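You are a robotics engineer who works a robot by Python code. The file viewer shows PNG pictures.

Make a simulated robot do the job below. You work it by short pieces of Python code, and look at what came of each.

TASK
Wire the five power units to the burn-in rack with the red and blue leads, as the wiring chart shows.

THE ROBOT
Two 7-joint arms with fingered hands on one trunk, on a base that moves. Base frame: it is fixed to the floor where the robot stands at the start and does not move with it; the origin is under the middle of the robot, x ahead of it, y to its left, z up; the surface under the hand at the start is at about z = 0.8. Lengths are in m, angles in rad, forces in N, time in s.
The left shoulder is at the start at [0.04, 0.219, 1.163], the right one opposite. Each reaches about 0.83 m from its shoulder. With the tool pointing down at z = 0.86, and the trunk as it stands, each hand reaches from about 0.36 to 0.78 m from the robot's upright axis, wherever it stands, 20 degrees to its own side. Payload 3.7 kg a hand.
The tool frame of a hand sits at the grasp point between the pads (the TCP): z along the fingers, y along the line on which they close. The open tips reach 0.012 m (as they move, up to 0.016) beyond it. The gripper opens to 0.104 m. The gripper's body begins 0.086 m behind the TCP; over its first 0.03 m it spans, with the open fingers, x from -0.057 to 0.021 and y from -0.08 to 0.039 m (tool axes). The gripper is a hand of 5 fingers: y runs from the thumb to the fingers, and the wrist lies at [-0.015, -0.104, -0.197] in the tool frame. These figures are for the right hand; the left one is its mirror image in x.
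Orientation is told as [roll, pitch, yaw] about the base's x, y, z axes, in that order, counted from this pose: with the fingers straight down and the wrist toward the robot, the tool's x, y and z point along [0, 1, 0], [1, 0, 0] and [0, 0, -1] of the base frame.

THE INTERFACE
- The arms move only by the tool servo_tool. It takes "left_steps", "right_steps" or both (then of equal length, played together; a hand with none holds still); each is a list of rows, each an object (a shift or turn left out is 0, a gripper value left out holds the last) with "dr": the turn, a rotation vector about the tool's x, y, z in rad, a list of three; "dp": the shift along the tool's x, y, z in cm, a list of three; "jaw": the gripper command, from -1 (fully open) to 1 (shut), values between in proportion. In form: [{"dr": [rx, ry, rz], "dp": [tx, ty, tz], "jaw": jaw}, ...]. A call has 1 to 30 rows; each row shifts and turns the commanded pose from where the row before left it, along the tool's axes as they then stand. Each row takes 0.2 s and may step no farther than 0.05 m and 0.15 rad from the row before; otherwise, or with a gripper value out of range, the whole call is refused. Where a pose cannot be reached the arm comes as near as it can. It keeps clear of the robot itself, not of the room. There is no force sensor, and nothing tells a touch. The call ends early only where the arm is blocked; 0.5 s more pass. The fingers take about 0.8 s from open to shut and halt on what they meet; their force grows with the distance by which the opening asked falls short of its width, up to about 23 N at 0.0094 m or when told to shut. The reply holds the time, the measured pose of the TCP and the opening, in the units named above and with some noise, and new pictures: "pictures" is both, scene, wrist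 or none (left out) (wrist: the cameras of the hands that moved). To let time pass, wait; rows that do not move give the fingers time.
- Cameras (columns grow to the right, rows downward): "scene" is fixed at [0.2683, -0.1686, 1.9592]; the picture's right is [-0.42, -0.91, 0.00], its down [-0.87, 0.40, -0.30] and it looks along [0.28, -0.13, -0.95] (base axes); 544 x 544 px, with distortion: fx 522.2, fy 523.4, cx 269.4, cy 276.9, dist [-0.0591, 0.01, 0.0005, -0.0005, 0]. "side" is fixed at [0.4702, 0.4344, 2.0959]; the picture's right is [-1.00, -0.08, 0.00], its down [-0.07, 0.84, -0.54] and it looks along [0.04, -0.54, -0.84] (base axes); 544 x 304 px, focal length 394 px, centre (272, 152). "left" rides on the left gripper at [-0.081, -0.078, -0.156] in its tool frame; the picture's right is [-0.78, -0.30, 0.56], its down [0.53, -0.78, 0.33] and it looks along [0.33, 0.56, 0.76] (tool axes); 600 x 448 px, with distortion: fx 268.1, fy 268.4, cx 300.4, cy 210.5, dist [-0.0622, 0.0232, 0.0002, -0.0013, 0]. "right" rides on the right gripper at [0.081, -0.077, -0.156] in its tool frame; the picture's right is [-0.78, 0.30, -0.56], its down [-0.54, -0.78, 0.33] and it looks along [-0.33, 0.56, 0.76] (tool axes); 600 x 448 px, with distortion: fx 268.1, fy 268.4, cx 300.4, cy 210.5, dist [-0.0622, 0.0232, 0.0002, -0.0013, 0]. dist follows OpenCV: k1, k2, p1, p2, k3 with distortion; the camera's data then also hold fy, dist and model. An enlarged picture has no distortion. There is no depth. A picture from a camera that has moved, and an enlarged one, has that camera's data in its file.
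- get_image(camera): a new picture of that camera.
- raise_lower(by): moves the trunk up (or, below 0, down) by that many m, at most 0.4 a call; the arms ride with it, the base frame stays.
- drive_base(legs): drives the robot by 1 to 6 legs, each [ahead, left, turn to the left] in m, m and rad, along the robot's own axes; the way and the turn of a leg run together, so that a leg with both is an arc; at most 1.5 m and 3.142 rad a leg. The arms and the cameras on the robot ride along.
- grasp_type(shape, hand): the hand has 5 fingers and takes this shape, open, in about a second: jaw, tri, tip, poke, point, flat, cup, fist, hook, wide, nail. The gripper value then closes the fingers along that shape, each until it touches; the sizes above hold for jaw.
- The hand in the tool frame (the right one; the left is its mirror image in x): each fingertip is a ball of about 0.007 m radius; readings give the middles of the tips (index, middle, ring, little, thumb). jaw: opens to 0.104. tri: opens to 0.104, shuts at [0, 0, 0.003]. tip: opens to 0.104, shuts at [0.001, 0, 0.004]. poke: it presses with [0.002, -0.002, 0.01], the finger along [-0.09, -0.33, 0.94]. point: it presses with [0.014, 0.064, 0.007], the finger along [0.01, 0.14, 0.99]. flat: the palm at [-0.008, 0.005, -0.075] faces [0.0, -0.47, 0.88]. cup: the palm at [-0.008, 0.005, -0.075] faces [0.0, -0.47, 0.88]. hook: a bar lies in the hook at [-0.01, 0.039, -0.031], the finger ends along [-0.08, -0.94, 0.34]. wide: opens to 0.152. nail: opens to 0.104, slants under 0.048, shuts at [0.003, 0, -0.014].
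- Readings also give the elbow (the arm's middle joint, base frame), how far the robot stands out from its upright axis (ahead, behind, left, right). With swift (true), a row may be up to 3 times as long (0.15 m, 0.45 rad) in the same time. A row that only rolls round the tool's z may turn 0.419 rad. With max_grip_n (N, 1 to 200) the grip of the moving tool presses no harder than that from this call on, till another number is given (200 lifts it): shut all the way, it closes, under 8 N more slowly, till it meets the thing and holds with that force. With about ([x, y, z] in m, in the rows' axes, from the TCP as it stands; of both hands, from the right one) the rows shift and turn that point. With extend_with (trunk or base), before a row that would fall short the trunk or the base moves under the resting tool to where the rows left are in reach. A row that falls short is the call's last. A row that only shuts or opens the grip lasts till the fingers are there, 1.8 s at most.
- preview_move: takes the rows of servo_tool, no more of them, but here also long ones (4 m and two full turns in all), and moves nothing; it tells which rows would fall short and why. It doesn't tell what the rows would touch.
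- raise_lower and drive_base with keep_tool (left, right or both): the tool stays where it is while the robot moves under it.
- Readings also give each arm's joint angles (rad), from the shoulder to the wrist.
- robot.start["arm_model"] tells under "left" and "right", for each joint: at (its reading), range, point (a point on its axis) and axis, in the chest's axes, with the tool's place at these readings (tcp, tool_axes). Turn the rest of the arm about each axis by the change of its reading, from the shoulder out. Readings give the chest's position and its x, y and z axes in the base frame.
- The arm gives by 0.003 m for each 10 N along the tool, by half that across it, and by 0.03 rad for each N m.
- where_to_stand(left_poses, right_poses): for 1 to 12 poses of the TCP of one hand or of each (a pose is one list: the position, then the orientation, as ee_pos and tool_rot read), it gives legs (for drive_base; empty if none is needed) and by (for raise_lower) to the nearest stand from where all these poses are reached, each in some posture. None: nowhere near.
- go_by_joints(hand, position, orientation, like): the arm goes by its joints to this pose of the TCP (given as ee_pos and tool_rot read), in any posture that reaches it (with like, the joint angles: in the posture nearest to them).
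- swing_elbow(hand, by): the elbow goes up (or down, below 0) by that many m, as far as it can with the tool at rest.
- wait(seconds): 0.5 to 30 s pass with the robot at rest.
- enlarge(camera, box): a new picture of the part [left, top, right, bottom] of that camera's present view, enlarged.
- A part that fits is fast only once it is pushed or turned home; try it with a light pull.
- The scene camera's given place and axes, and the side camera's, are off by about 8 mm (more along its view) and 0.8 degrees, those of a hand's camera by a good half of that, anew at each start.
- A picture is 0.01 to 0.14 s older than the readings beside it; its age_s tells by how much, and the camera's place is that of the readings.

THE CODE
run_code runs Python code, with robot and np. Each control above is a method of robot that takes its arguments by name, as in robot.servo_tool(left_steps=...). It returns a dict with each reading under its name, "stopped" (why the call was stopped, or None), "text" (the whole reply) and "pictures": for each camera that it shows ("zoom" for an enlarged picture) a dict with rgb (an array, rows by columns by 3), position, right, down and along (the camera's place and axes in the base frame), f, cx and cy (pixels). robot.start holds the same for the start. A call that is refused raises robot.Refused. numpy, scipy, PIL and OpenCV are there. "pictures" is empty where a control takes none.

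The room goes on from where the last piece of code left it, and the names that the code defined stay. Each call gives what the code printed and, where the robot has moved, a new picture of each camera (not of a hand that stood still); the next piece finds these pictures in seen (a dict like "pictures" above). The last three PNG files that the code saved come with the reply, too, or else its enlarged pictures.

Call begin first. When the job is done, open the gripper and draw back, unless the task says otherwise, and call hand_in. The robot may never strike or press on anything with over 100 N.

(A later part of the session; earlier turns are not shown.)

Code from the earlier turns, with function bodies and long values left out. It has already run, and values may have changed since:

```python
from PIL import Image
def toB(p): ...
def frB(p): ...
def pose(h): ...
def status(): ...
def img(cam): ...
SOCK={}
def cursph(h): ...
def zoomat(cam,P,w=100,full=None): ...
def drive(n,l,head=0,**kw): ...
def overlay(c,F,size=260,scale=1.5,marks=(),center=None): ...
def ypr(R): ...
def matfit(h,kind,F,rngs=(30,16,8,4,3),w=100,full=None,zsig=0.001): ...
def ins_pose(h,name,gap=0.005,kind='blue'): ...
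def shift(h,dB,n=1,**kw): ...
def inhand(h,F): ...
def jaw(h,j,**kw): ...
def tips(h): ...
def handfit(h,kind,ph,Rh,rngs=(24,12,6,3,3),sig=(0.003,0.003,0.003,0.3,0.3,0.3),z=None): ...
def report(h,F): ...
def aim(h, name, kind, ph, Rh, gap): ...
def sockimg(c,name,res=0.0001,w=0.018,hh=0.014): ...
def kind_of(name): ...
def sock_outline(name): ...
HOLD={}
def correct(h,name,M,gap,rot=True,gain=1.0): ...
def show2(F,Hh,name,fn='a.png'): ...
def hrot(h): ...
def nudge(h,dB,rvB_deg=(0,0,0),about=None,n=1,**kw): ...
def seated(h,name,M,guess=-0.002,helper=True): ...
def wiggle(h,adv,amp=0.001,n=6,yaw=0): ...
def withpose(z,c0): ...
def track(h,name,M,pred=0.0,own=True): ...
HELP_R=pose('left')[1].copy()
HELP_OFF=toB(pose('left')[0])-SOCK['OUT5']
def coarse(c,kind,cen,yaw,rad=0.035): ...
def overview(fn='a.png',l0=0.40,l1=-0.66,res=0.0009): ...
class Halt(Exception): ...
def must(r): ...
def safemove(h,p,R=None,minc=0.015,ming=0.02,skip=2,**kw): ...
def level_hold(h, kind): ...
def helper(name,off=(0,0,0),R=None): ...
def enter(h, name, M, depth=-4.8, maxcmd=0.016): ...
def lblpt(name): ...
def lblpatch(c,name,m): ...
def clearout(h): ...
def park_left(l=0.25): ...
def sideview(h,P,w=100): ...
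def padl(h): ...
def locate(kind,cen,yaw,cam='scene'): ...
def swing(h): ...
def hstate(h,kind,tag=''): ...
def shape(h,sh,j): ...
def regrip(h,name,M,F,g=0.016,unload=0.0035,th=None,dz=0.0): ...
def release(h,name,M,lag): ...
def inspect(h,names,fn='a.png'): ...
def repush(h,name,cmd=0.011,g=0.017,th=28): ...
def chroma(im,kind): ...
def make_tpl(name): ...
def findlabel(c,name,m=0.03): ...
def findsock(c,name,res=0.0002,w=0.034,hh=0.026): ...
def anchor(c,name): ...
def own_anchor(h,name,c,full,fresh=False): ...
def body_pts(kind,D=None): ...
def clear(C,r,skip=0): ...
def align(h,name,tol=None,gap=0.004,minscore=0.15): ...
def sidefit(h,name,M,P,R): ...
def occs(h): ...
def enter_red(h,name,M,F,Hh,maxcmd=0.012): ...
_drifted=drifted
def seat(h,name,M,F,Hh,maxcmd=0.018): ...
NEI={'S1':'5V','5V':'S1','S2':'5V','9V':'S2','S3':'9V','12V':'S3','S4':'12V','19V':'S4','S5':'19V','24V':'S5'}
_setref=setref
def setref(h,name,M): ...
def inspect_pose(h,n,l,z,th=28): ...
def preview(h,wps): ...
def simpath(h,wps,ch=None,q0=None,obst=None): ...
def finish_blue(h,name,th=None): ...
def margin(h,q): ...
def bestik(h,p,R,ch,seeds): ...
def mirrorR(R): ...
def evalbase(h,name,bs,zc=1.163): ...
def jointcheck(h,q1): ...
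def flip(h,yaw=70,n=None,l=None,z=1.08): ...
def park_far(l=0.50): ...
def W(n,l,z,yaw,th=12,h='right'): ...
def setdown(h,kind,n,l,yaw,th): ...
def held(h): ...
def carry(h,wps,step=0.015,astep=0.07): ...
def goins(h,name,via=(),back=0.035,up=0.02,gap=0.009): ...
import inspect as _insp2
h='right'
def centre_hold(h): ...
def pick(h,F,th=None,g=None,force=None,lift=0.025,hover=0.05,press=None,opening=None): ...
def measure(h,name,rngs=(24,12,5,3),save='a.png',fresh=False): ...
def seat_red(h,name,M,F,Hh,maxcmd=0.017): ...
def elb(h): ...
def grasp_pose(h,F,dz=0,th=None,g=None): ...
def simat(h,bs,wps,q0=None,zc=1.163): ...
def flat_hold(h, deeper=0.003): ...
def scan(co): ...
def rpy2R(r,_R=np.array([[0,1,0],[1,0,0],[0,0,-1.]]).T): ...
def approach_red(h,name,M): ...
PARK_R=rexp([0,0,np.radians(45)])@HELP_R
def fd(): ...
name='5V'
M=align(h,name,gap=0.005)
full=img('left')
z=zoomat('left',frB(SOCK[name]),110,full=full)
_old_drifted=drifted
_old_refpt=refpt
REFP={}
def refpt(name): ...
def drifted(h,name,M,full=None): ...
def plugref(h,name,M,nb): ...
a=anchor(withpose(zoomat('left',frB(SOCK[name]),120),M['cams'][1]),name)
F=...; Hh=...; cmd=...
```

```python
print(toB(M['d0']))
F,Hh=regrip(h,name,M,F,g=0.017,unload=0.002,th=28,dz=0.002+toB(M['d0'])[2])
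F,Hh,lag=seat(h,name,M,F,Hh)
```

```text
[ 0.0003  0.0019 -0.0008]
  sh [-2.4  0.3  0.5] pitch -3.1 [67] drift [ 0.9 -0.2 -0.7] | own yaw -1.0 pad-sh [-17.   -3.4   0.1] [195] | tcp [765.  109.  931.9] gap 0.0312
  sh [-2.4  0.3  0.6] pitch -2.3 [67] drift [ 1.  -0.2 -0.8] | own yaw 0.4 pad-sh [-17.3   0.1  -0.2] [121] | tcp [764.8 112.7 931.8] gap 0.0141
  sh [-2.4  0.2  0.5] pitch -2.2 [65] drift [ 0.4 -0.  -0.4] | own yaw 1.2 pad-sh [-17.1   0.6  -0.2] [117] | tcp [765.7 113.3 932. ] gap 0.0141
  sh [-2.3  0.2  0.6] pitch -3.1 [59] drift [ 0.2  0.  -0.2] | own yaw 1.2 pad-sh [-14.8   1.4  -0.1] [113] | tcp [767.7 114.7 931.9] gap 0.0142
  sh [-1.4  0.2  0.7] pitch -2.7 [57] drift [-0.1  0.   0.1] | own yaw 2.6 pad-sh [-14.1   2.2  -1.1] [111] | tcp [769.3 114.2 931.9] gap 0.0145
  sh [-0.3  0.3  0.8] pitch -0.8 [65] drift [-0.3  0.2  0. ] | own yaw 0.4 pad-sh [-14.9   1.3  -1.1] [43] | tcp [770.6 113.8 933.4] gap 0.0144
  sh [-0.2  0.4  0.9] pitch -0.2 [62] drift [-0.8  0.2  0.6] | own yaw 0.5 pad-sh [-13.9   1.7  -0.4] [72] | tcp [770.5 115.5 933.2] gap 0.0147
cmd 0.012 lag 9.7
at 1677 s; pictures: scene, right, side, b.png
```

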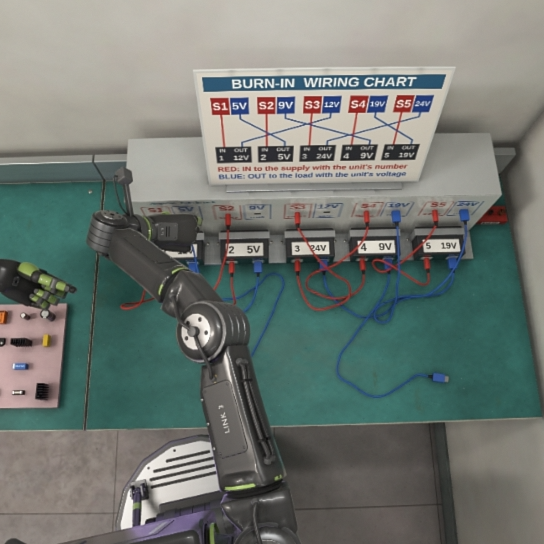

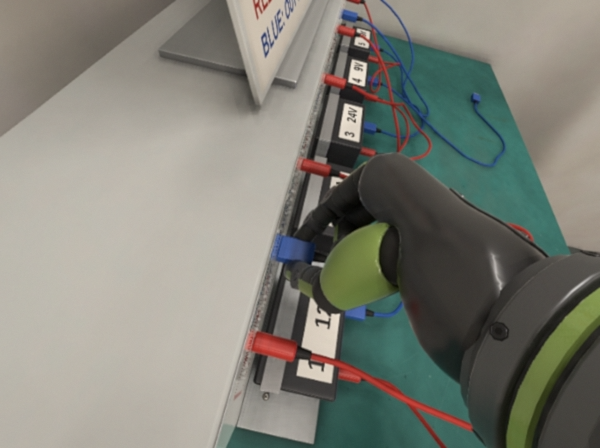

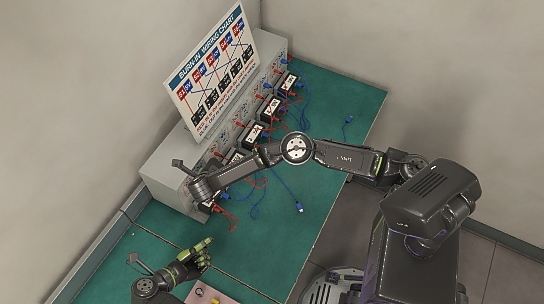

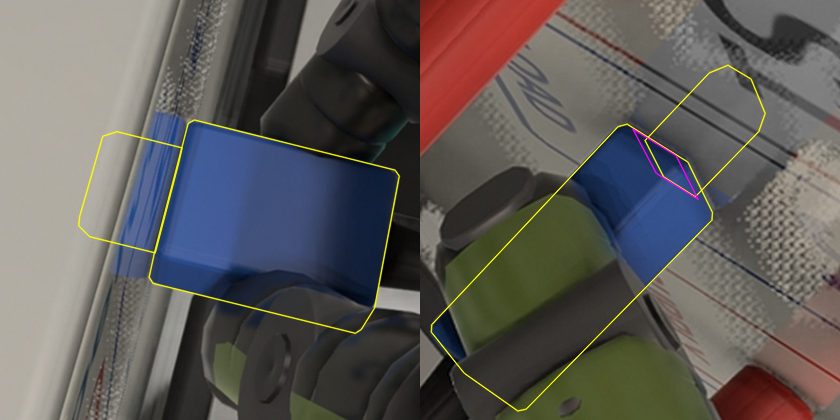

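```python
release(h,name,M,lag)
clearout(h)
safemove('left',frB([0.50,0.58,1.10]),PARK_R,skip=0)
inspect_pose(h,0.75,0.113+0.03,1.19)
inspect(h,['S1','5V','S2'])
status()
```

```text
camera at [0.749  0.1474 1.1916]
left B [0.4986 0.5796 1.1003] z [ 0.41 -0.89  0.18] x [-0.89 -0.44 -0.12] gap 0.0075 tip elb [0.094 0.7   1.148] q [ 1.22  1.38 -1.14  1.47  2.55 -1.26  1.69]
right B [0.7503 0.0679 1.0144] z [ 0.47  0.   -0.88] x [0.88 0.   0.47] gap 0.0307 tip elb [ 0.472 -0.061  1.248] q [ 1.89  0.29 -2.08  1.23 -1.83  1.68 -0.35]
base B [0.0836 0.1643] head 11.1 chest z 1.1653 t 1684.2
at 1684 s; pictures: scene, right, left, side, a.png
```

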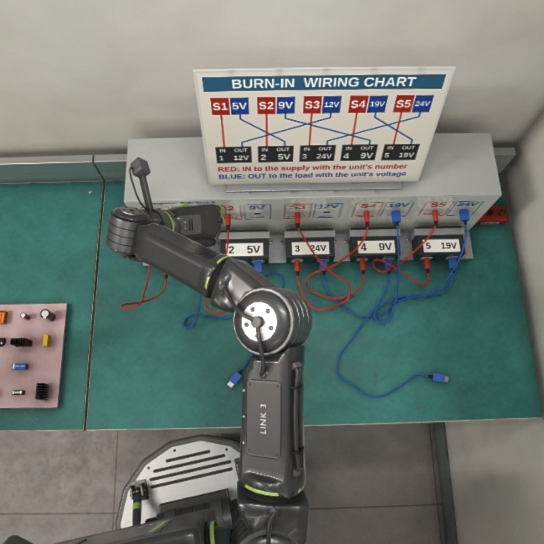

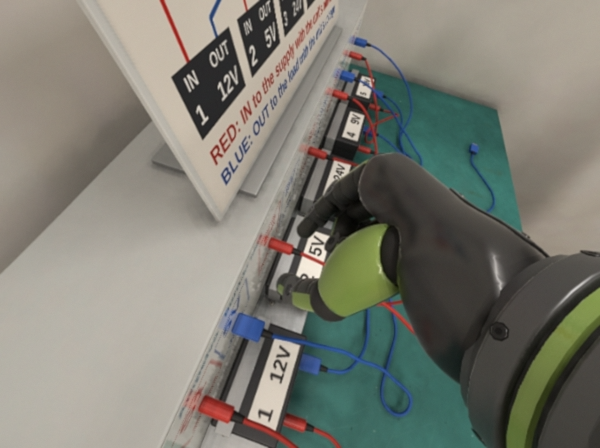

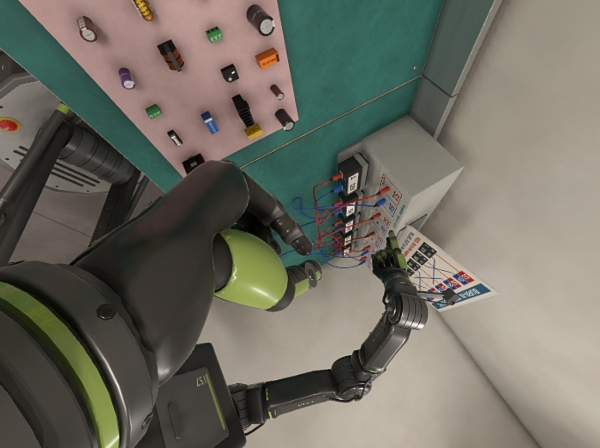

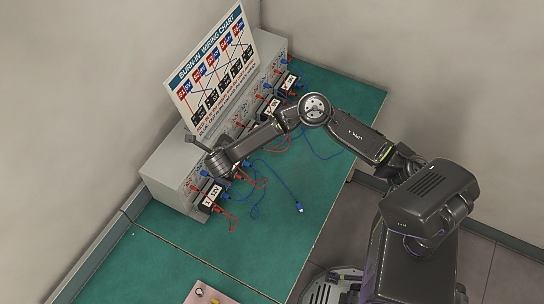

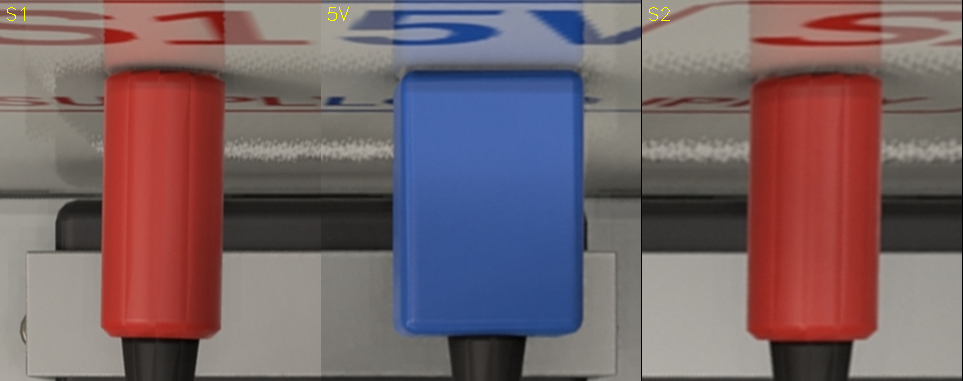

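```python
safemove(h,*W(0.60,0.07,1.02,0,22))
safemove(h,*W(0.47,0.0,0.97,-30,15))
Fa2=locate('blue',[0.45,0.02],145,cam='right')
zs=zoomat('side',frB([0.56,0.0,0.81]),130); Image.fromarray(zs['rgb']).save('b.png')
overview(l0=0.35,l1=-0.55,res=0.0009)
```

```text
located [0.4423 0.0265 0.8048] [141.4  -0.3  -0.5] [86] [0.13]
at 1687 s; pictures: scene, right, side, b.png, a.png
```

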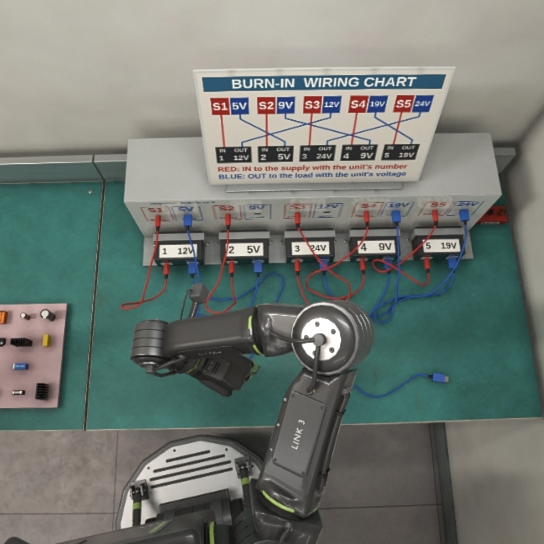

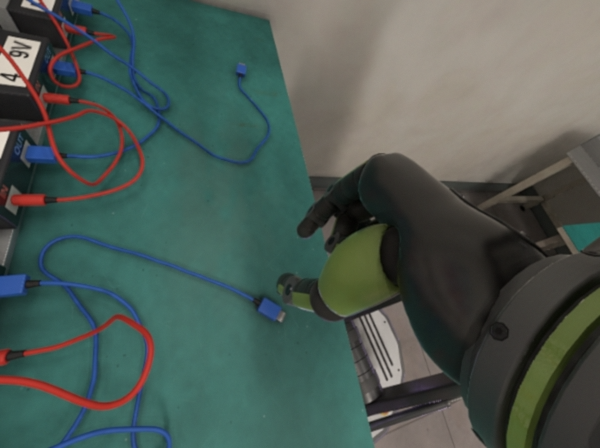

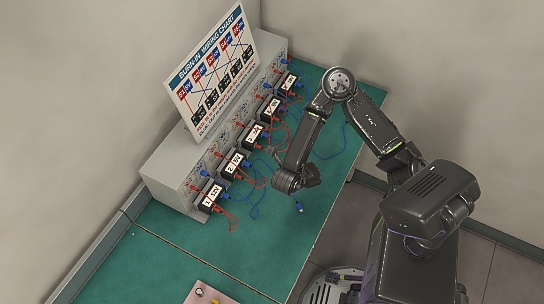

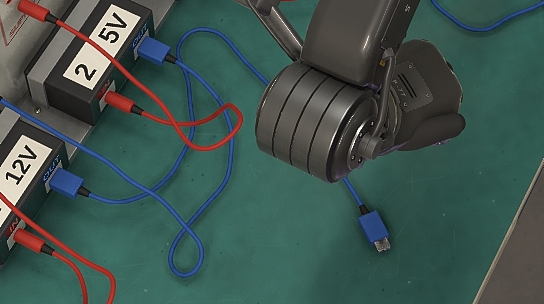

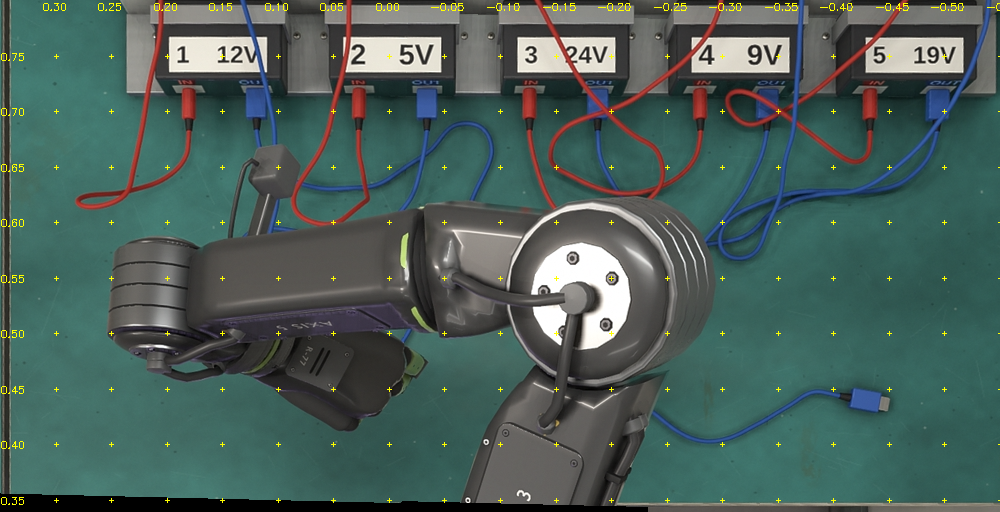

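```python
name='12V'
print([j['range'] for j in robot.start['arm_model']['right']['joints']] if 'joints' in robot.start['arm_model']['right'] else robot.start['arm_model']['right'].keys())
wp=[W(0.47,0.0,0.97,-30,15),W(0.46,0.01,0.96,-90,18),W(0.455,0.015,0.94,-150,22),W(0.452,0.019,0.90,-190,25),W(0.452,0.019,0.86,-218.6,27),W(0.452,0.019,0.808,-218.6,27),W(0.44,0.01,0.85,-180,27),W(0.44,-0.04,0.88,-120,27),W(0.47,-0.10,0.92,-60,27),W(0.54,-0.16,0.96,-10,27),W(0.64,-0.185,0.965,0,27),W(0.772,-0.187,0.93,0,27)]
for bs in [(0.084,0.164,11),(0.087,0.11,4),(0.06,0.05,0),(0.087,0.11,-8)]:
    print(bs,evalbase('right',name,bs)); simat('right',bs,wp)
```

```text
dict_keys(['at', 'range', 'point', 'axis', 'slides', 'tcp', 'tool_axes'])
(0.084, 0.164, 11) (0.44, 0.25)
    [0.47 0.   0.97] (0.1896, 'table') err 0.0001 margin 0.21 [ 2.09  0.53 -2.18  2.09 -1.2   1.76  0.57] elb [ 0.44 -0.14  1.29]
    [0.46 0.01 0.96] (0.1789, 'table') err 0.0 margin 0.31 [ 2.02  0.57 -2.26  1.76 -0.77  1.64  1.18] elb [ 0.44 -0.15  1.27]
    [0.46 0.02 0.94] (0.1578, 'table') err 0.0 margin 0.17 [ 2.05  0.84 -2.4   1.75 -0.53  1.26  1.77] elb [ 0.41 -0.22  1.25]
    [0.45 0.02 0.9 ] (0.1169, 'table') err 0.0001 margin 0.05 [ 2.07  1.1  -2.52  1.93 -0.59  0.82  2.2 ] elb [ 0.36 -0.29  1.22]
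    [0.45 0.02 0.86] (0.0754, 'table') err 0.0001 margin 0.05 [ 1.97  1.32 -2.52  2.09 -0.95  0.45  2.72] elb [ 0.31 -0.32  1.18]
    [0.45 0.02 0.81] (0.0234, 'table') err 0.0 margin 0.14 [ 1.71  1.25 -2.42  1.99 -0.81  0.34  2.5 ] elb [ 0.33 -0.31  1.17]
    [0.44 0.01 0.85] (0.0304, 'table') err 0.0 margin 0.33 [ 1.71  1.09 -2.23  1.81 -0.7   0.95  2.1 ] elb [ 0.38 -0.28  1.17]
    [ 0.44 -0.04  0.88] (0.0684, 'table') err 0.0 margin 0.37 [ 1.74  0.8  -2.19  1.69 -0.86  1.55  1.53] elb [ 0.43 -0.21  1.19]
    [ 0.47 -0.1   0.92] (0.0994, 'table') err 0.0 margin 0.17 [ 1.9   0.77 -2.24  2.02 -1.33  1.83  0.96] elb [ 0.43 -0.2   1.23]
    [ 0.54 -0.16  0.96] (0.1404, 'table') err 0.0 margin 0.12 [ 2.2   1.11 -2.43  2.28 -2.03  1.81  0.04] elb [ 0.35 -0.29  1.24]
    [ 0.64 -0.19  0.97] (0.1423, 'rack') err 0.0 margin 0.13 [ 2.18  1.09 -2.44  1.96 -2.14  1.54 -0.34] elb [ 0.35 -0.29  1.24]
    [ 0.77 -0.19  0.93] (0.0103, 'rack') err 0.0 margin 0.21 [ 1.89  0.78 -2.35  1.32 -2.01  1.25 -0.53] elb [ 0.43 -0.21  1.22]
(0.087, 0.11, 4) (0.39, 0.51)
    [0.47 0.   0.97] (0.1896, 'table') err 0.0 margin 0.23 [ 2.01  0.23 -2.07  1.88 -1.14  1.77  0.55] elb [ 0.43 -0.14  1.29]
    [0.46 0.01 0.96] (0.1789, 'table') err 0.0 margin 0.34 [ 1.94  0.27 -2.15  1.56 -0.7   1.67  1.18] elb [ 0.44 -0.15  1.26]
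    [0.46 0.02 0.94] (0.1578, 'table') err 0.0 margin 0.29 [ 1.94  0.53 -2.28  1.62 -0.43  1.23  1.79] elb [ 0.42 -0.23  1.26]
    [0.45 0.02 0.9 ] (0.1169, 'table') err 0.0 margin 0.12 [ 1.98  0.74 -2.44  1.85 -0.38  0.69  2.15] elb [ 0.39 -0.29  1.25]
    [0.45 0.02 0.86] (0.0754, 'table') err 0.0002 margin 0.05 [ 1.92  0.88 -2.52  2.04 -0.64  0.22  2.62] elb [ 0.36 -0.33  1.22]
    [0.45 0.02 0.81] (0.0234, 'table') err 0.0 margin 0.14 [ 1.71  0.87 -2.43  1.95 -0.65  0.18  2.53] elb [ 0.37 -0.32  1.18]
    [0.44 0.01 0.85] (0.0304, 'table') err 0.0 margin 0.39 [ 1.66  0.77 -2.18  1.73 -0.63  0.87  2.16] elb [ 0.4  -0.3   1.17]
    [ 0.44 -0.04  0.88] (0.0684, 'table') err 0.0 margin 0.44 [ 1.69  0.49 -2.12  1.54 -0.79  1.55  1.57] elb [ 0.44 -0.22  1.19]
    [ 0.47 -0.1   0.92] (0.0994, 'table') err 0.0 margin 0.2 [ 1.84  0.44 -2.16  1.85 -1.22  1.81  0.97] elb [ 0.44 -0.2   1.23]
    [ 0.54 -0.16  0.96] (0.1404, 'table') err 0.0 margin 0.17 [ 2.08  0.72 -2.3   2.17 -1.85  1.73  0.19] elb [ 0.38 -0.28  1.27]
    [ 0.64 -0.19  0.97] (0.1423, 'rack') err 0.0 margin 0.23 [ 2.06  0.74 -2.33  1.87 -2.    1.52 -0.22] elb [ 0.38 -0.29  1.27]
    [ 0.77 -0.19  0.93] (0.0103, 'rack') err 0.0 margin 0.29 [ 1.81  0.48 -2.27  1.19 -1.93  1.29 -0.52] elb [ 0.43 -0.22  1.22]
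(0.06, 0.05, 0) (0.36, 0.49)
    [0.47 0.   0.97] (0.1896, 'table') err 0.0001 margin 0.17 [ 1.95 -0.03 -2.02  1.54 -1.13  1.84  0.43] elb [ 0.4  -0.14  1.27]
    [0.46 0.01 0.96] (0.1789, 'table') err 0.0 margin 0.21 [ 1.83 -0.01 -2.08  1.18 -0.69  1.8   1.13] elb [ 0.41 -0.15  1.24]
    [0.46 0.02 0.94] (0.1578, 'table') err 0.0 margin 0.41 [ 1.83  0.26 -2.16  1.33 -0.41  1.31  1.82] elb [ 0.4  -0.23  1.23]
    [0.45 0.02 0.9 ] (0.1169, 'table') err 0.0 margin 0.27 [ 1.86  0.47 -2.29  1.65 -0.33  0.72  2.21] elb [ 0.38 -0.3   1.23]
    [0.45 0.02 0.86] (0.0754, 'table') err 0.0 margin 0.13 [ 1.86  0.55 -2.44  1.88 -0.27  0.18  2.44] elb [ 0.37 -0.32  1.23]
    [0.45 0.02 0.81] (0.0234, 'table') err 0.0 margin 0.17 [ 1.69  0.54 -2.39  1.79 -0.31  0.15  2.37] elb [ 0.38 -0.32  1.18]
    [0.44 0.01 0.85] (0.0304, 'table') err 0.0 margin 0.33 [ 1.69  0.43 -2.24  1.51 -0.41  0.86  2.08] elb [ 0.39 -0.29  1.19]
    [ 0.44 -0.04  0.88] (0.0684, 'table') err 0.0 margin 0.38 [ 1.69  0.16 -2.19  1.23 -0.63  1.59  1.47] elb [ 0.42 -0.2   1.19]
    [ 0.47 -0.1   0.92] (0.0994, 'table') err 0.0 margin 0.24 [ 1.86  0.11 -2.21  1.55 -1.09  1.77  0.85] elb [ 0.41 -0.19  1.24]
    [ 0.54 -0.16  0.96] (0.1404, 'table') err 0.0 margin 0.26 [ 2.08  0.36 -2.31  1.94 -1.67  1.6   0.2 ] elb [ 0.37 -0.26  1.3 ]
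    [ 0.64 -0.19  0.97] (0.1423, 'rack') err 0.0 margin 0.21 [ 2.04  0.39 -2.35  1.65 -1.82  1.42 -0.2 ] elb [ 0.37 -0.27  1.29]
    [ 0.77 -0.19  0.93] (0.0103, 'rack') err 0.0001 margin 0.26 [ 1.72  0.14 -2.31  0.82 -1.76  1.27 -0.63] elb [ 0.42 -0.2   1.2 ]
(0.087, 0.11, -8) (0.37, 0.58)
    [0.47 0.   0.97] (0.1896, 'table') err 0.0001 margin 0.2 [ 1.97  0.   -2.01  1.69 -1.19  1.81  0.41] elb [ 0.39 -0.13  1.28]
    [0.46 0.01 0.96] (0.1789, 'table') err 0.0 margin 0.23 [ 1.87  0.   -2.07  1.32 -0.73  1.78  1.08] elb [ 0.4  -0.14  1.25]
    [0.46 0.02 0.94] (0.1578, 'table') err 0.0 margin 0.41 [ 1.84  0.25 -2.16  1.38 -0.43  1.36  1.75] elb [ 0.39 -0.21  1.24]
    [0.45 0.02 0.9 ] (0.1169, 'table') err 0.0 margin 0.28 [ 1.86  0.47 -2.29  1.65 -0.35  0.8   2.13] elb [ 0.36 -0.28  1.23]
    [0.45 0.02 0.86] (0.0754, 'table') err 0.0 margin 0.14 [ 1.85  0.57 -2.42  1.87 -0.3   0.3   2.34] elb [ 0.34 -0.31  1.23]
    [0.45 0.02 0.81] (0.0234, 'table') err 0.0 margin 0.18 [ 1.69  0.56 -2.39  1.78 -0.32  0.27  2.27] elb [ 0.35 -0.3   1.18]
    [0.44 0.01 0.85] (0.0304, 'table') err 0.0 margin 0.31 [ 1.7   0.42 -2.26  1.52 -0.41  0.93  1.99] elb [ 0.37 -0.26  1.19]
    [ 0.44 -0.04  0.88] (0.0684, 'table') err 0.0 margin 0.35 [ 1.72  0.14 -2.21  1.3  -0.66  1.6   1.4 ] elb [ 0.4  -0.18  1.2 ]
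    [ 0.47 -0.1   0.92] (0.0994, 'table') err 0.0 margin 0.28 [ 1.9   0.11 -2.23  1.65 -1.15  1.73  0.79] elb [ 0.4  -0.17  1.26]
    [ 0.54 -0.16  0.96] (0.1404, 'table') err 0.0 margin 0.22 [ 2.12  0.37 -2.34  1.99 -1.75  1.52  0.12] elb [ 0.35 -0.25  1.31]
    [ 0.64 -0.19  0.97] (0.1423, 'rack') err 0.0 margin 0.2 [ 2.06  0.38 -2.37  1.67 -1.86  1.33 -0.26] elb [ 0.35 -0.25  1.29]
    [ 0.77 -0.19  0.93] (0.0103, 'rack') err 0.0001 margin 0.25 [ 1.73  0.11 -2.31  0.84 -1.77  1.2  -0.69] elb [ 0.41 -0.17  1.2 ]
at 1687 s; pictures: none, as the robot has not moved
```

```python
r=drive(0.065,0.06,0); print(r['stopped']); status()
simpath(h,wp[:5])
for w in wp[:4]: safemove(h,*w)
jaw(h,0.5)
safemove(h,*grasp_pose(h,Fa2,0.05,27))
F=matfit(h,'blue',Fa2,rngs=(40,20,8,4,3))
Image.fromarray(overlay(F['cams'][0],F,400,1.2)).save('a.png'); status()
```

```text
None
left B [0.5548 0.385  1.0999] z [ 0.23 -0.96  0.18] x [-0.96 -0.26 -0.12] gap 0.0075 tip elb [0.181 0.584 1.146] q [ 1.23  1.38 -1.14  1.47  2.55 -1.26  1.69]
right B [ 0.4103 -0.1759  0.9751] z [ 0.19 -0.17 -0.97] x [ 0.73 -0.64  0.26] gap 0.0307 tip elb [ 0.359 -0.305  1.295] q [ 2.09  0.52 -2.18  2.1  -1.19  1.76  0.59]
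base B [0.0674 0.0595] head -0.0 chest z 1.163 t 1689.4
    [0.47 0.   0.97] (0.1896, 'table') 0.22 0.0 [ 1.96 -0.   -2.02  1.6  -1.13  1.83  0.46]
    [0.46 0.01 0.96] (0.1789, 'table') 0.21 0.0 [ 1.85  0.02 -2.08  1.25 -0.68  1.77  1.14]
    [0.46 0.02 0.94] (0.1578, 'table') 0.25 0.0 [ 1.85  0.29 -2.17  1.39 -0.4   1.29  1.82]
    [0.45 0.02 0.9 ] (0.1169, 'table') 0.32 0.0 [ 1.88  0.5  -2.31  1.69 -0.33  0.7   2.2 ]
    [0.45 0.02 0.86] (0.0754, 'table') 0.36 0.0 [ 1.88  0.58 -2.46  1.91 -0.27  0.17  2.41]
mat fit [0.4393 0.0272 0.805 ] [141.5   0.1   0. ] [99] [0.08]
left B [0.5544 0.3877 1.0997] z [ 0.24 -0.96  0.18] x [-0.96 -0.26 -0.12] gap 0.0075 tip elb [0.182 0.582 1.146] q [ 1.22  1.38 -1.14  1.46  2.55 -1.26  1.68]
right B [0.4528 0.0186 0.8619] z [-0.35  0.28 -0.89] x [-0.7   0.56  0.45] gap 0.0247 tip elb [ 0.372 -0.325  1.226] q [ 1.86  0.58 -2.43  1.92 -0.45  0.16  2.59]
base B [0.0675 0.0594] head -0.0 chest z 1.1656 t 1699.3
at 1699 s; pictures: scene, right, left, side, a.png
```

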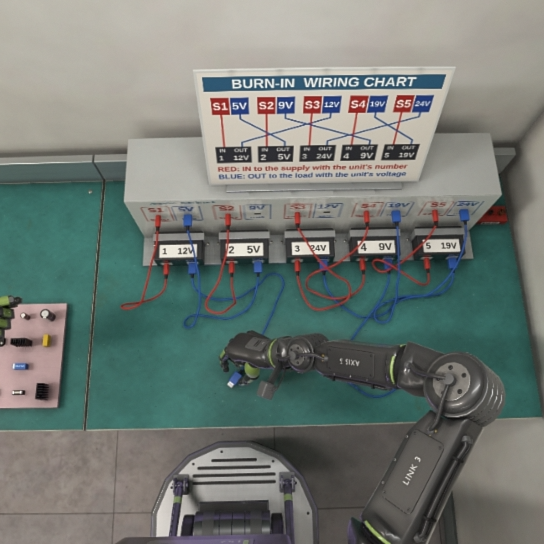

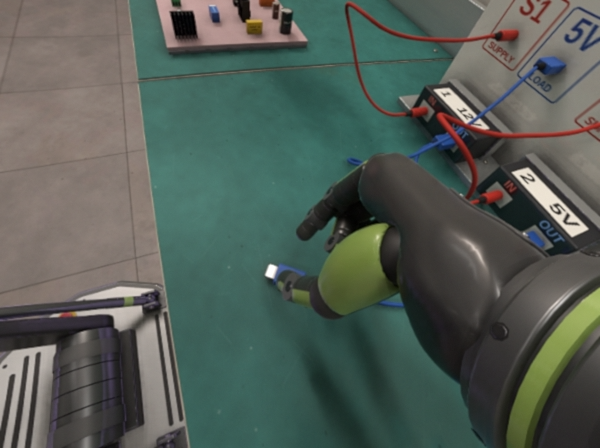

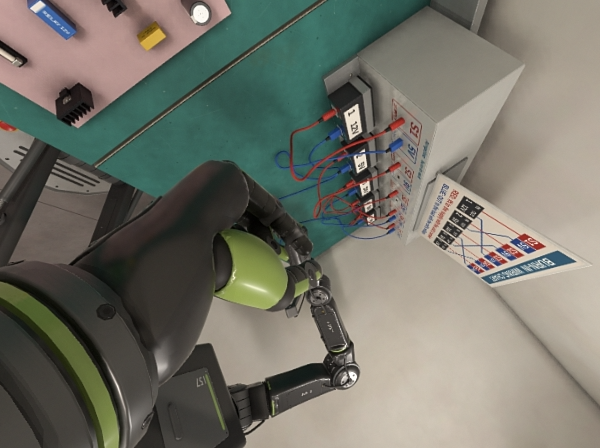

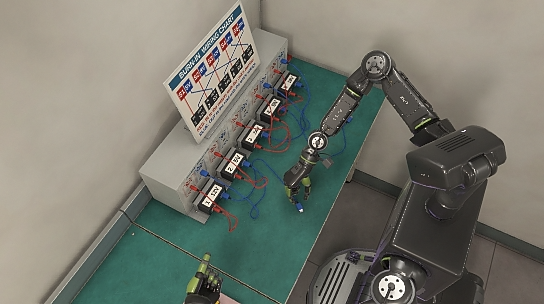

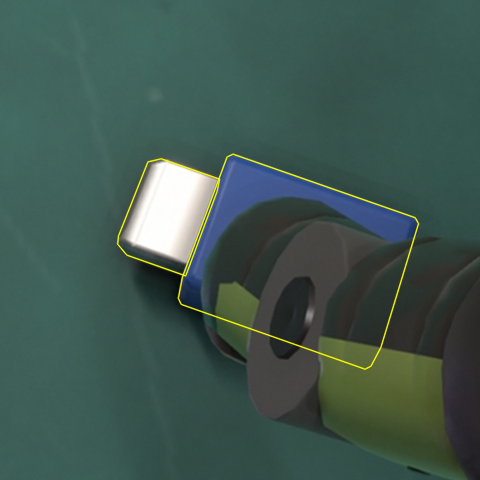

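```python
H=pick(h,F,th=27); print(fd())
via=[W(0.435,0.005,0.85,-180,27),W(0.425,-0.045,0.87,-125,27),W(0.455,-0.105,0.90,-65,27),W(0.52,-0.15,0.945,-20,27)]
simpath(h,via)
carry(h,via,step=0.02,astep=0.08); print(fd())
H=handfit(h,'blue',*HOLD[h],rngs=(24,12,6,3),sig=(0.002,0.002,0.0007,0.02,0.03,0.15)); report(h,H); HOLD[h]=inhand(h,H)
Image.fromarray(overlay(H['cams'][0],H,440,1.0)).save('a.png')
```

```text
mat fit [0.4413 0.0274 0.805 ] [141.4   0.3  -0.5] [129] [0.14]
mat fit [0.4403 0.0272 0.8051] [141.4   0.5  -0.6] [138] [0.2]
pad-shoulder in plug axes [-12.9  -2.2   3.8] pad z 0.8091
plug [0.4381 0.0275 0.8293] ypr [143.5   0.3  -2.1] n [110] [0.18] idx in plug [-14.2 -15.    1.7] thumb [-13.4  13.7   4.7] gap 0.0113
0.0289
    [0.44 0.01 0.85] (0.0513, 'table') 0.38 0.0 [ 1.65  0.51 -2.18  1.58 -0.52  0.86  2.13]
    [ 0.43 -0.04  0.87] (0.0676, 'table') 0.35 0.0 [ 1.65  0.27 -2.14  1.37 -0.69  1.51  1.58]
    [ 0.45 -0.1   0.9 ] (0.0884, 'table') 0.29 0.0 [ 1.79  0.19 -2.18  1.61 -1.12  1.75  0.97]
    [ 0.52 -0.15  0.95] (0.1218, 'table') 0.3 0.0 [ 2.    0.35 -2.25  1.93 -1.6   1.7   0.38]
0.0279
plug [ 0.5319 -0.1546  0.9406] ypr [-21.2  -2.3  -1.9] n [92] [0.3] idx in plug [-11.  -14.9   2.7] thumb [-12.4  12.9   4.9] gap 0.0113
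at 1716 s; pictures: scene, right, side, a.png
```

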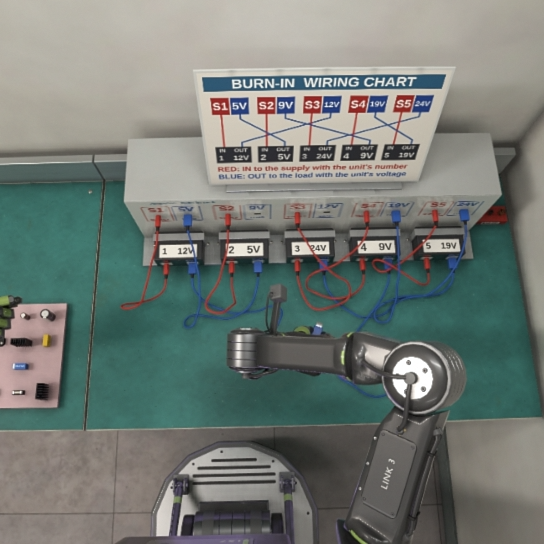

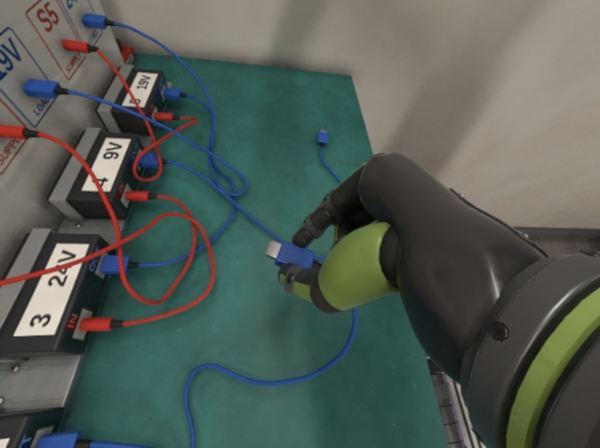

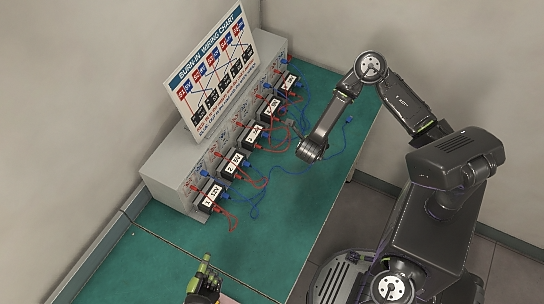

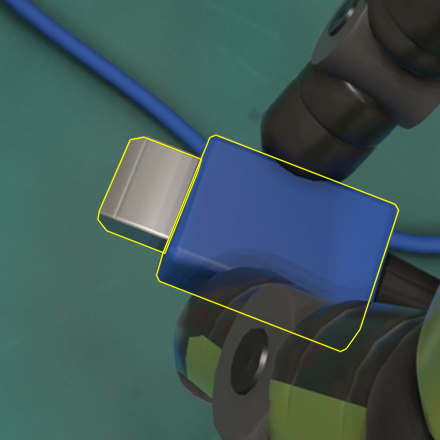

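```python
carry(h,[W(0.60,-0.18,0.965,-5,27),W(0.675,-0.187,0.96,0,27)],step=0.015,astep=0.08); print(fd())
H=handfit(h,'blue',*HOLD[h],rngs=(24,12,6,3),sig=(0.002,0.002,0.0007,0.02,0.03,0.15)); report(h,H); HOLD[h]=inhand(h,H)
Image.fromarray(overlay(H['cams'][0],H,440,1.0)).save('a.png')
simpath('left',[(frB(SOCK[name]+HELP_OFF+[-0.025,0,0]),HELP_R)])
```

```text
0.0278
plug [ 0.6889 -0.1863  0.9563] ypr [-0.6 -4.1 -2.1] n [98] [0.19] idx in plug [-12.5 -13.2   4.8] thumb [-12.7  14.6   5.6] gap 0.0117
    [0.6  0.03 1.01] (0.0615, 'rack') 0.09 0.0 [ 1.28  0.4  -1.3   1.03  2.35 -1.28  1.58]
at 1720 s; pictures: scene, right, side, a.png
```

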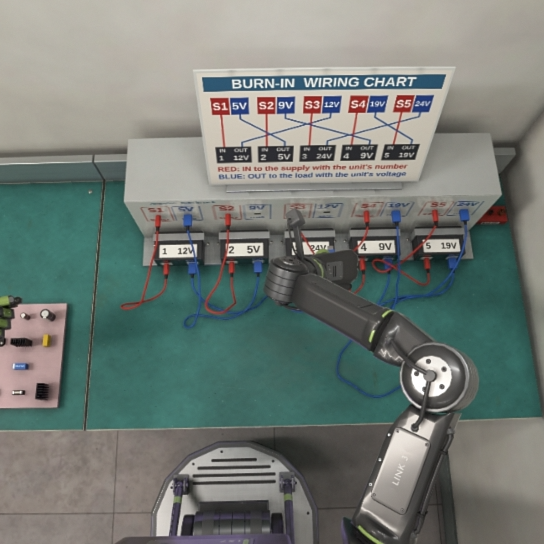

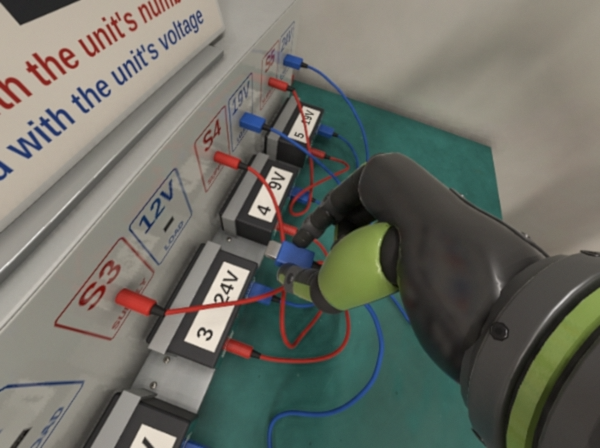

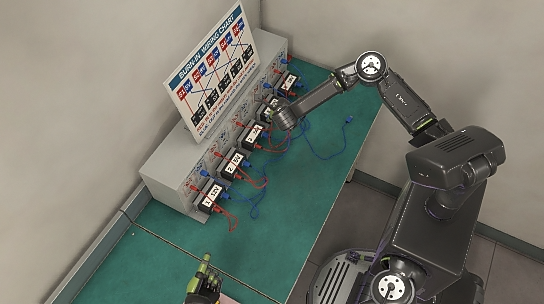

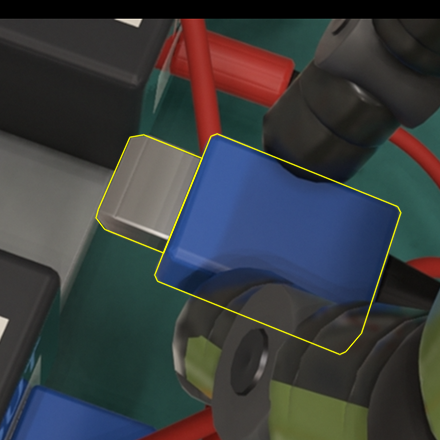

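```python
goins(h,name,[],back=0.03,up=0.010,gap=0.013)
helper(name,off=[-0.025,0,0])
M=align(h,name,gap=0.010)
```

```text
anchor score 0.51 [-0.9  1.4 -0.8]
plug [ 0.7653 -0.1868  0.9273] ypr [ 0.8 -2.  -0. ] n [86] [0.22] idx in plug [-12.8 -13.7   5.6] thumb [-12.4  14.1   5.3] gap 0.0117
12V  tip [-12.39  -0.26  -0.93] ypr [-0.2 -0.6  0.9] n [77, 58] [0.25, 0.28] shifts [-0.1  0.5 -0.2] [-0.4  0.4 -1.2] [0.44, 0.29] ph [10.4 -0.7 13.6]
12V  tip [-10.19   1.74   0.87] ypr [ 0.6 -1.2  1.5] n [82, 46] [0.31, 0.65] shifts [-0.7  1.4 -0.7] [-0.6  0.3 -0.9] [0.24, 0.28] ph [11.1 -1.5 14.1]
12V  tip [-10.64  -0.5   -0.3 ] ypr [ 0.3 -0.9  1.4] n [79, 41] [0.41, 0.53] shifts [-0.1  0.3 -0.1] [-0.6  0.3 -1. ] [0.42, 0.28] ph [ 9.9 -1.6 13.5]
at 1728 s; pictures: scene, right, left, side, a.png
```

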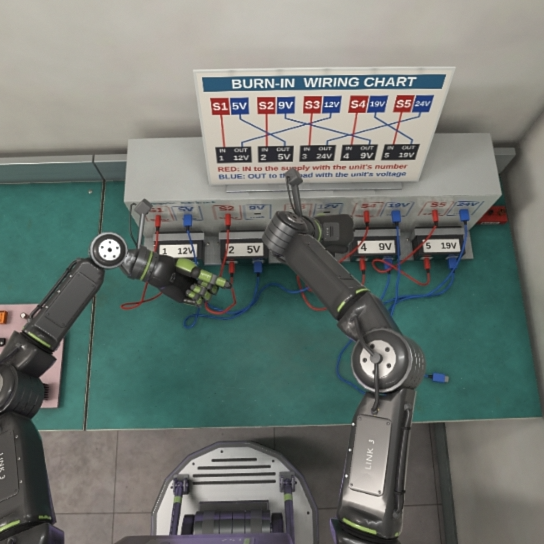

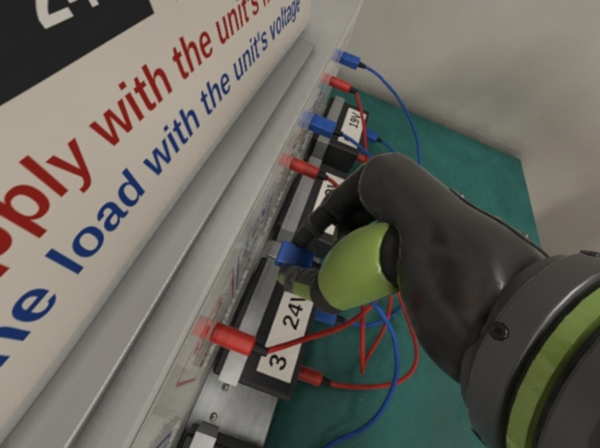

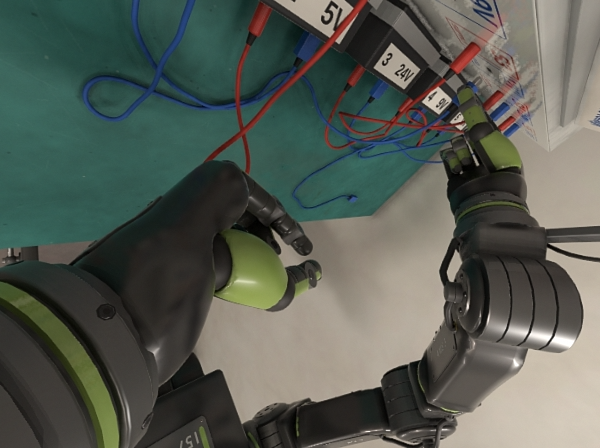

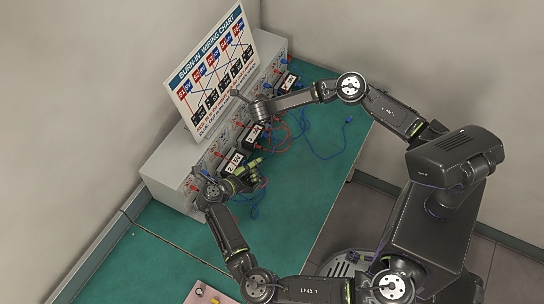

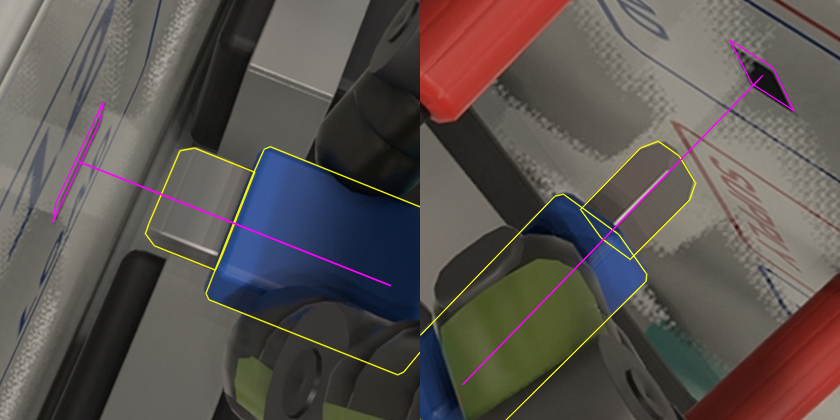

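```python
M=align(h,name,gap=0.005)
plugref(h,name,M,'S3')
p,R=pose(h); print(clear(*cursph(h),skip=2))
```

```text
12V  tip [-10.55  -0.34  -0.18] ypr [ 0.1 -0.6  1.3] n [81, 50] [0.35, 0.49] shifts [-0.1  0.4 -0.2] [-0.5  0.3 -0.9] [0.41, 0.28] ph [10.  -1.7 13.4]
12V  tip [-6.11  0.34 -0.23] ypr [ 0.5 -1.4  1.9] n [80, 53] [0.29, 0.35] shifts [-0.6  1.1 -0.5] [-0.6  0.3 -1. ] [0.21, 0.27] ph [11.  -1.2 14.4]
(0.0212, 'rack')
at 1729 s; pictures: scene, right, side, a.png
```

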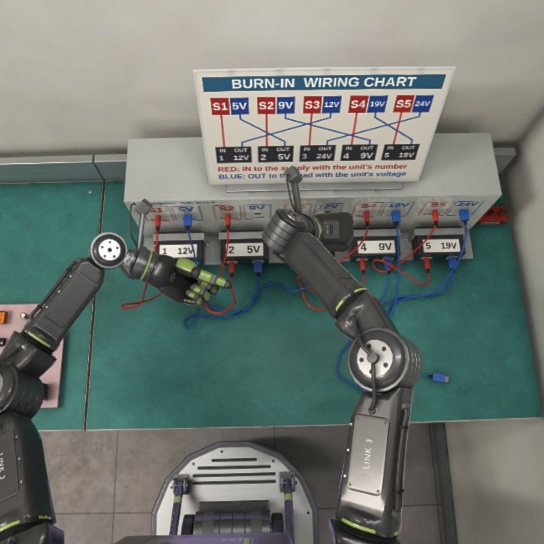

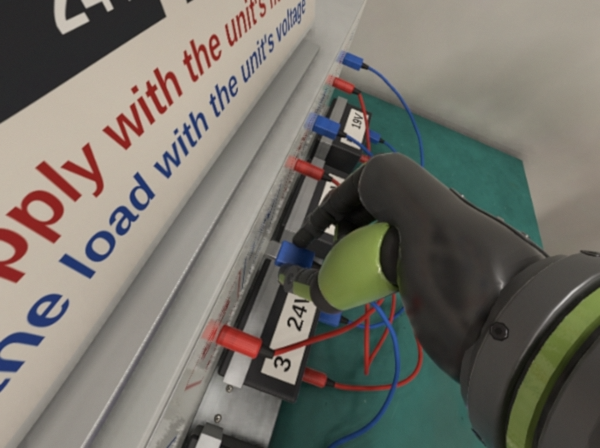

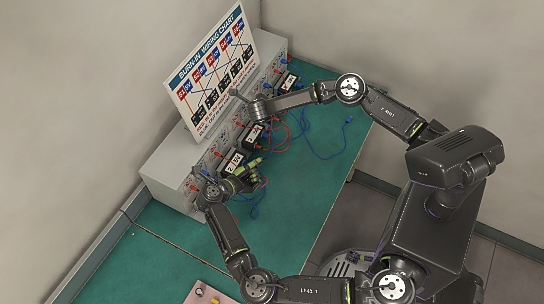

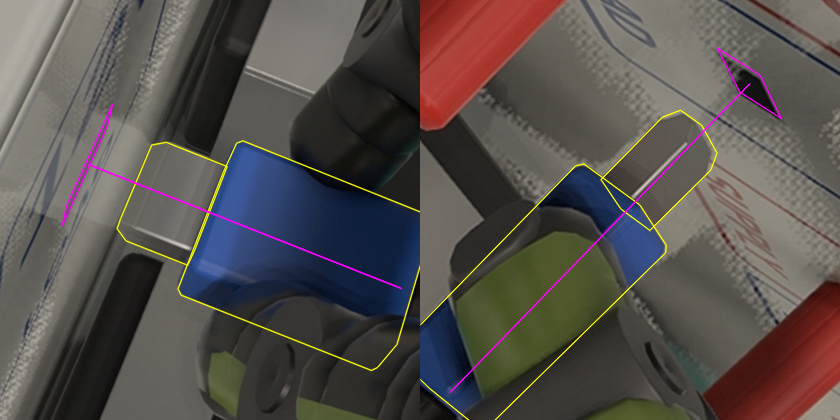

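```python
F,Hh=enter(h,name,M)
```

```text
sh [-9.2  0.3  0.1] pitch -1.8 [62] drift [ 0.  0. -0.] | own yaw -0.2 pad-sh [-13.   -2.2   5.1] [80] | tcp [ 763.4 -189.4  936.8] gap 0.0117
  sh [-8.2  0.4  0.7] pitch 1.3 [63] drift [-0.2  0.1  0.1] | own yaw 1.5 pad-sh [-13.1  -1.7   4.9] [83] | tcp [ 764.4 -189.8  938.1] gap 0.0118
  sh [-6.9  0.5  0.3] pitch -1.4 [61] drift [-0.7  0.1  0.6] | own yaw 1.3 pad-sh [-11.9  -0.9   4.5] [78] | tcp [ 766.1 -189.6  936. ] gap 0.0119
  sh [-5.2  0.6  0.5] pitch -0.1 [61] drift [-1.1  0.2  1. ] | own yaw 2.0 pad-sh [-10.5  -1.7   4.7] [83] | tcp [ 769.4 -189.5  937.7] gap 0.0118
  sh [-1.1  0.7  0.4] pitch -1.5 [59] drift [-0.7  0.2  0.6] | own yaw -0.3 pad-sh [-8.6 -2.8  4.9] [26] | tcp [ 772.3 -189.3  937.5] gap 0.0118
at 1733 s; pictures: scene, right, side, a.png
```

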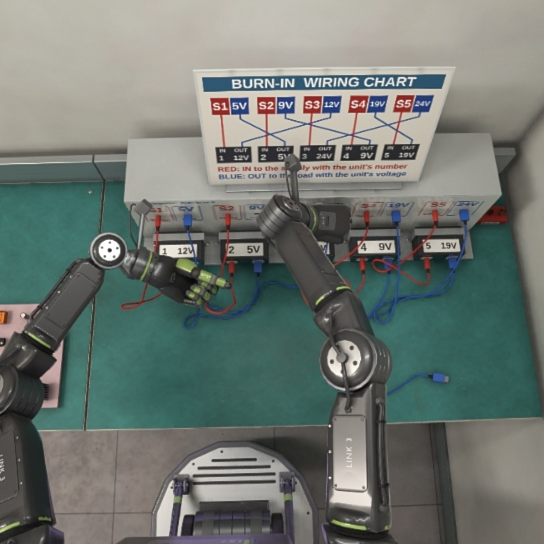

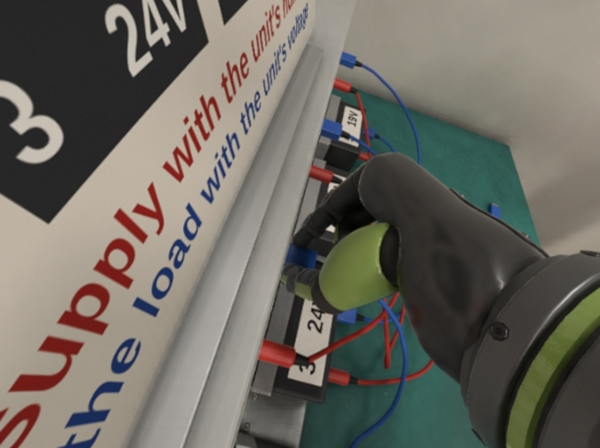

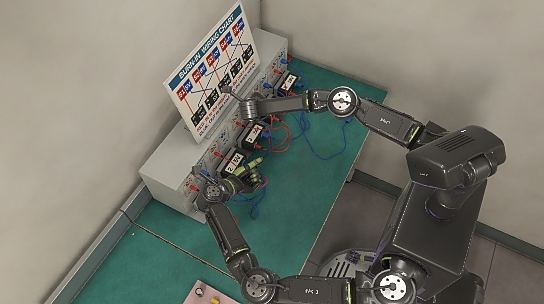

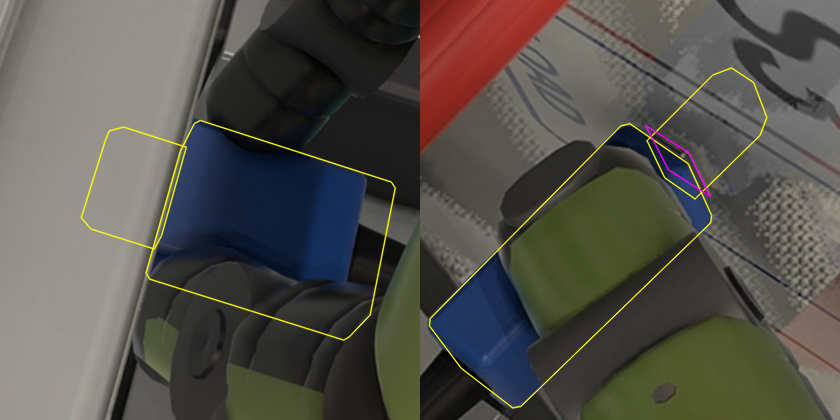

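```python
print(toB(M['d0']))
F,Hh=regrip(h,name,M,F,g=0.017,unload=0.003,th=28,dz=0.002+toB(M['d0'])[2])
F,Hh,lag=seat(h,name,M,F,Hh)
```

```text
[-0.0006  0.0011 -0.0005]
  sh [-0.5  0.7  0.4] pitch -1.7 [53] drift [-0.6  0.   0.8] | own yaw -4.1 pad-sh [-16.5  -0.6   2.8] [189] | tcp [ 766.8 -188.   934.6] gap 0.0269
  sh [-1.   0.7  0.4] pitch -1.4 [64] drift [-0.3  0.   0.4] | own yaw -1.4 pad-sh [-17.   -0.7   1.9] [104] | tcp [ 767.4 -188.5  934.5] gap 0.0095
  sh [-0.9  0.7  0.8] pitch 0.3 [61] drift [-0.9  0.2  0.8] | own yaw 1.9 pad-sh [-15.6  -0.9   1.4] [100] | tcp [ 768.7 -189.3  933.4] gap 0.009
  sh [-0.1  0.7  0.6] pitch -0.3 [61] drift [-0.7  0.1  0.8] | own yaw -0.1 pad-sh [-15.2  -1.2   1.8] [115] | tcp [ 769.1 -188.3  934.1] gap 0.009
  sh [-0.1  0.8  0.6] pitch -0.0 [62] drift [-1.1 -0.3  1.9] | own yaw -0.1 pad-sh [-15.9  -1.2   1.8] [107] | tcp [ 769.8 -188.3  934.1] gap 0.009
  sh [-0.1  0.9  0.6] pitch 0.3 [61] drift [-1.2 -0.2  1.8] | own yaw -0.4 pad-sh [-18.9   0.6   1.7] [99] | tcp [ 770.7 -187.   933.5] gap 0.0092
cmd 0.01 lag 9.1
at 1740 s; pictures: scene, right, side, b.png
```

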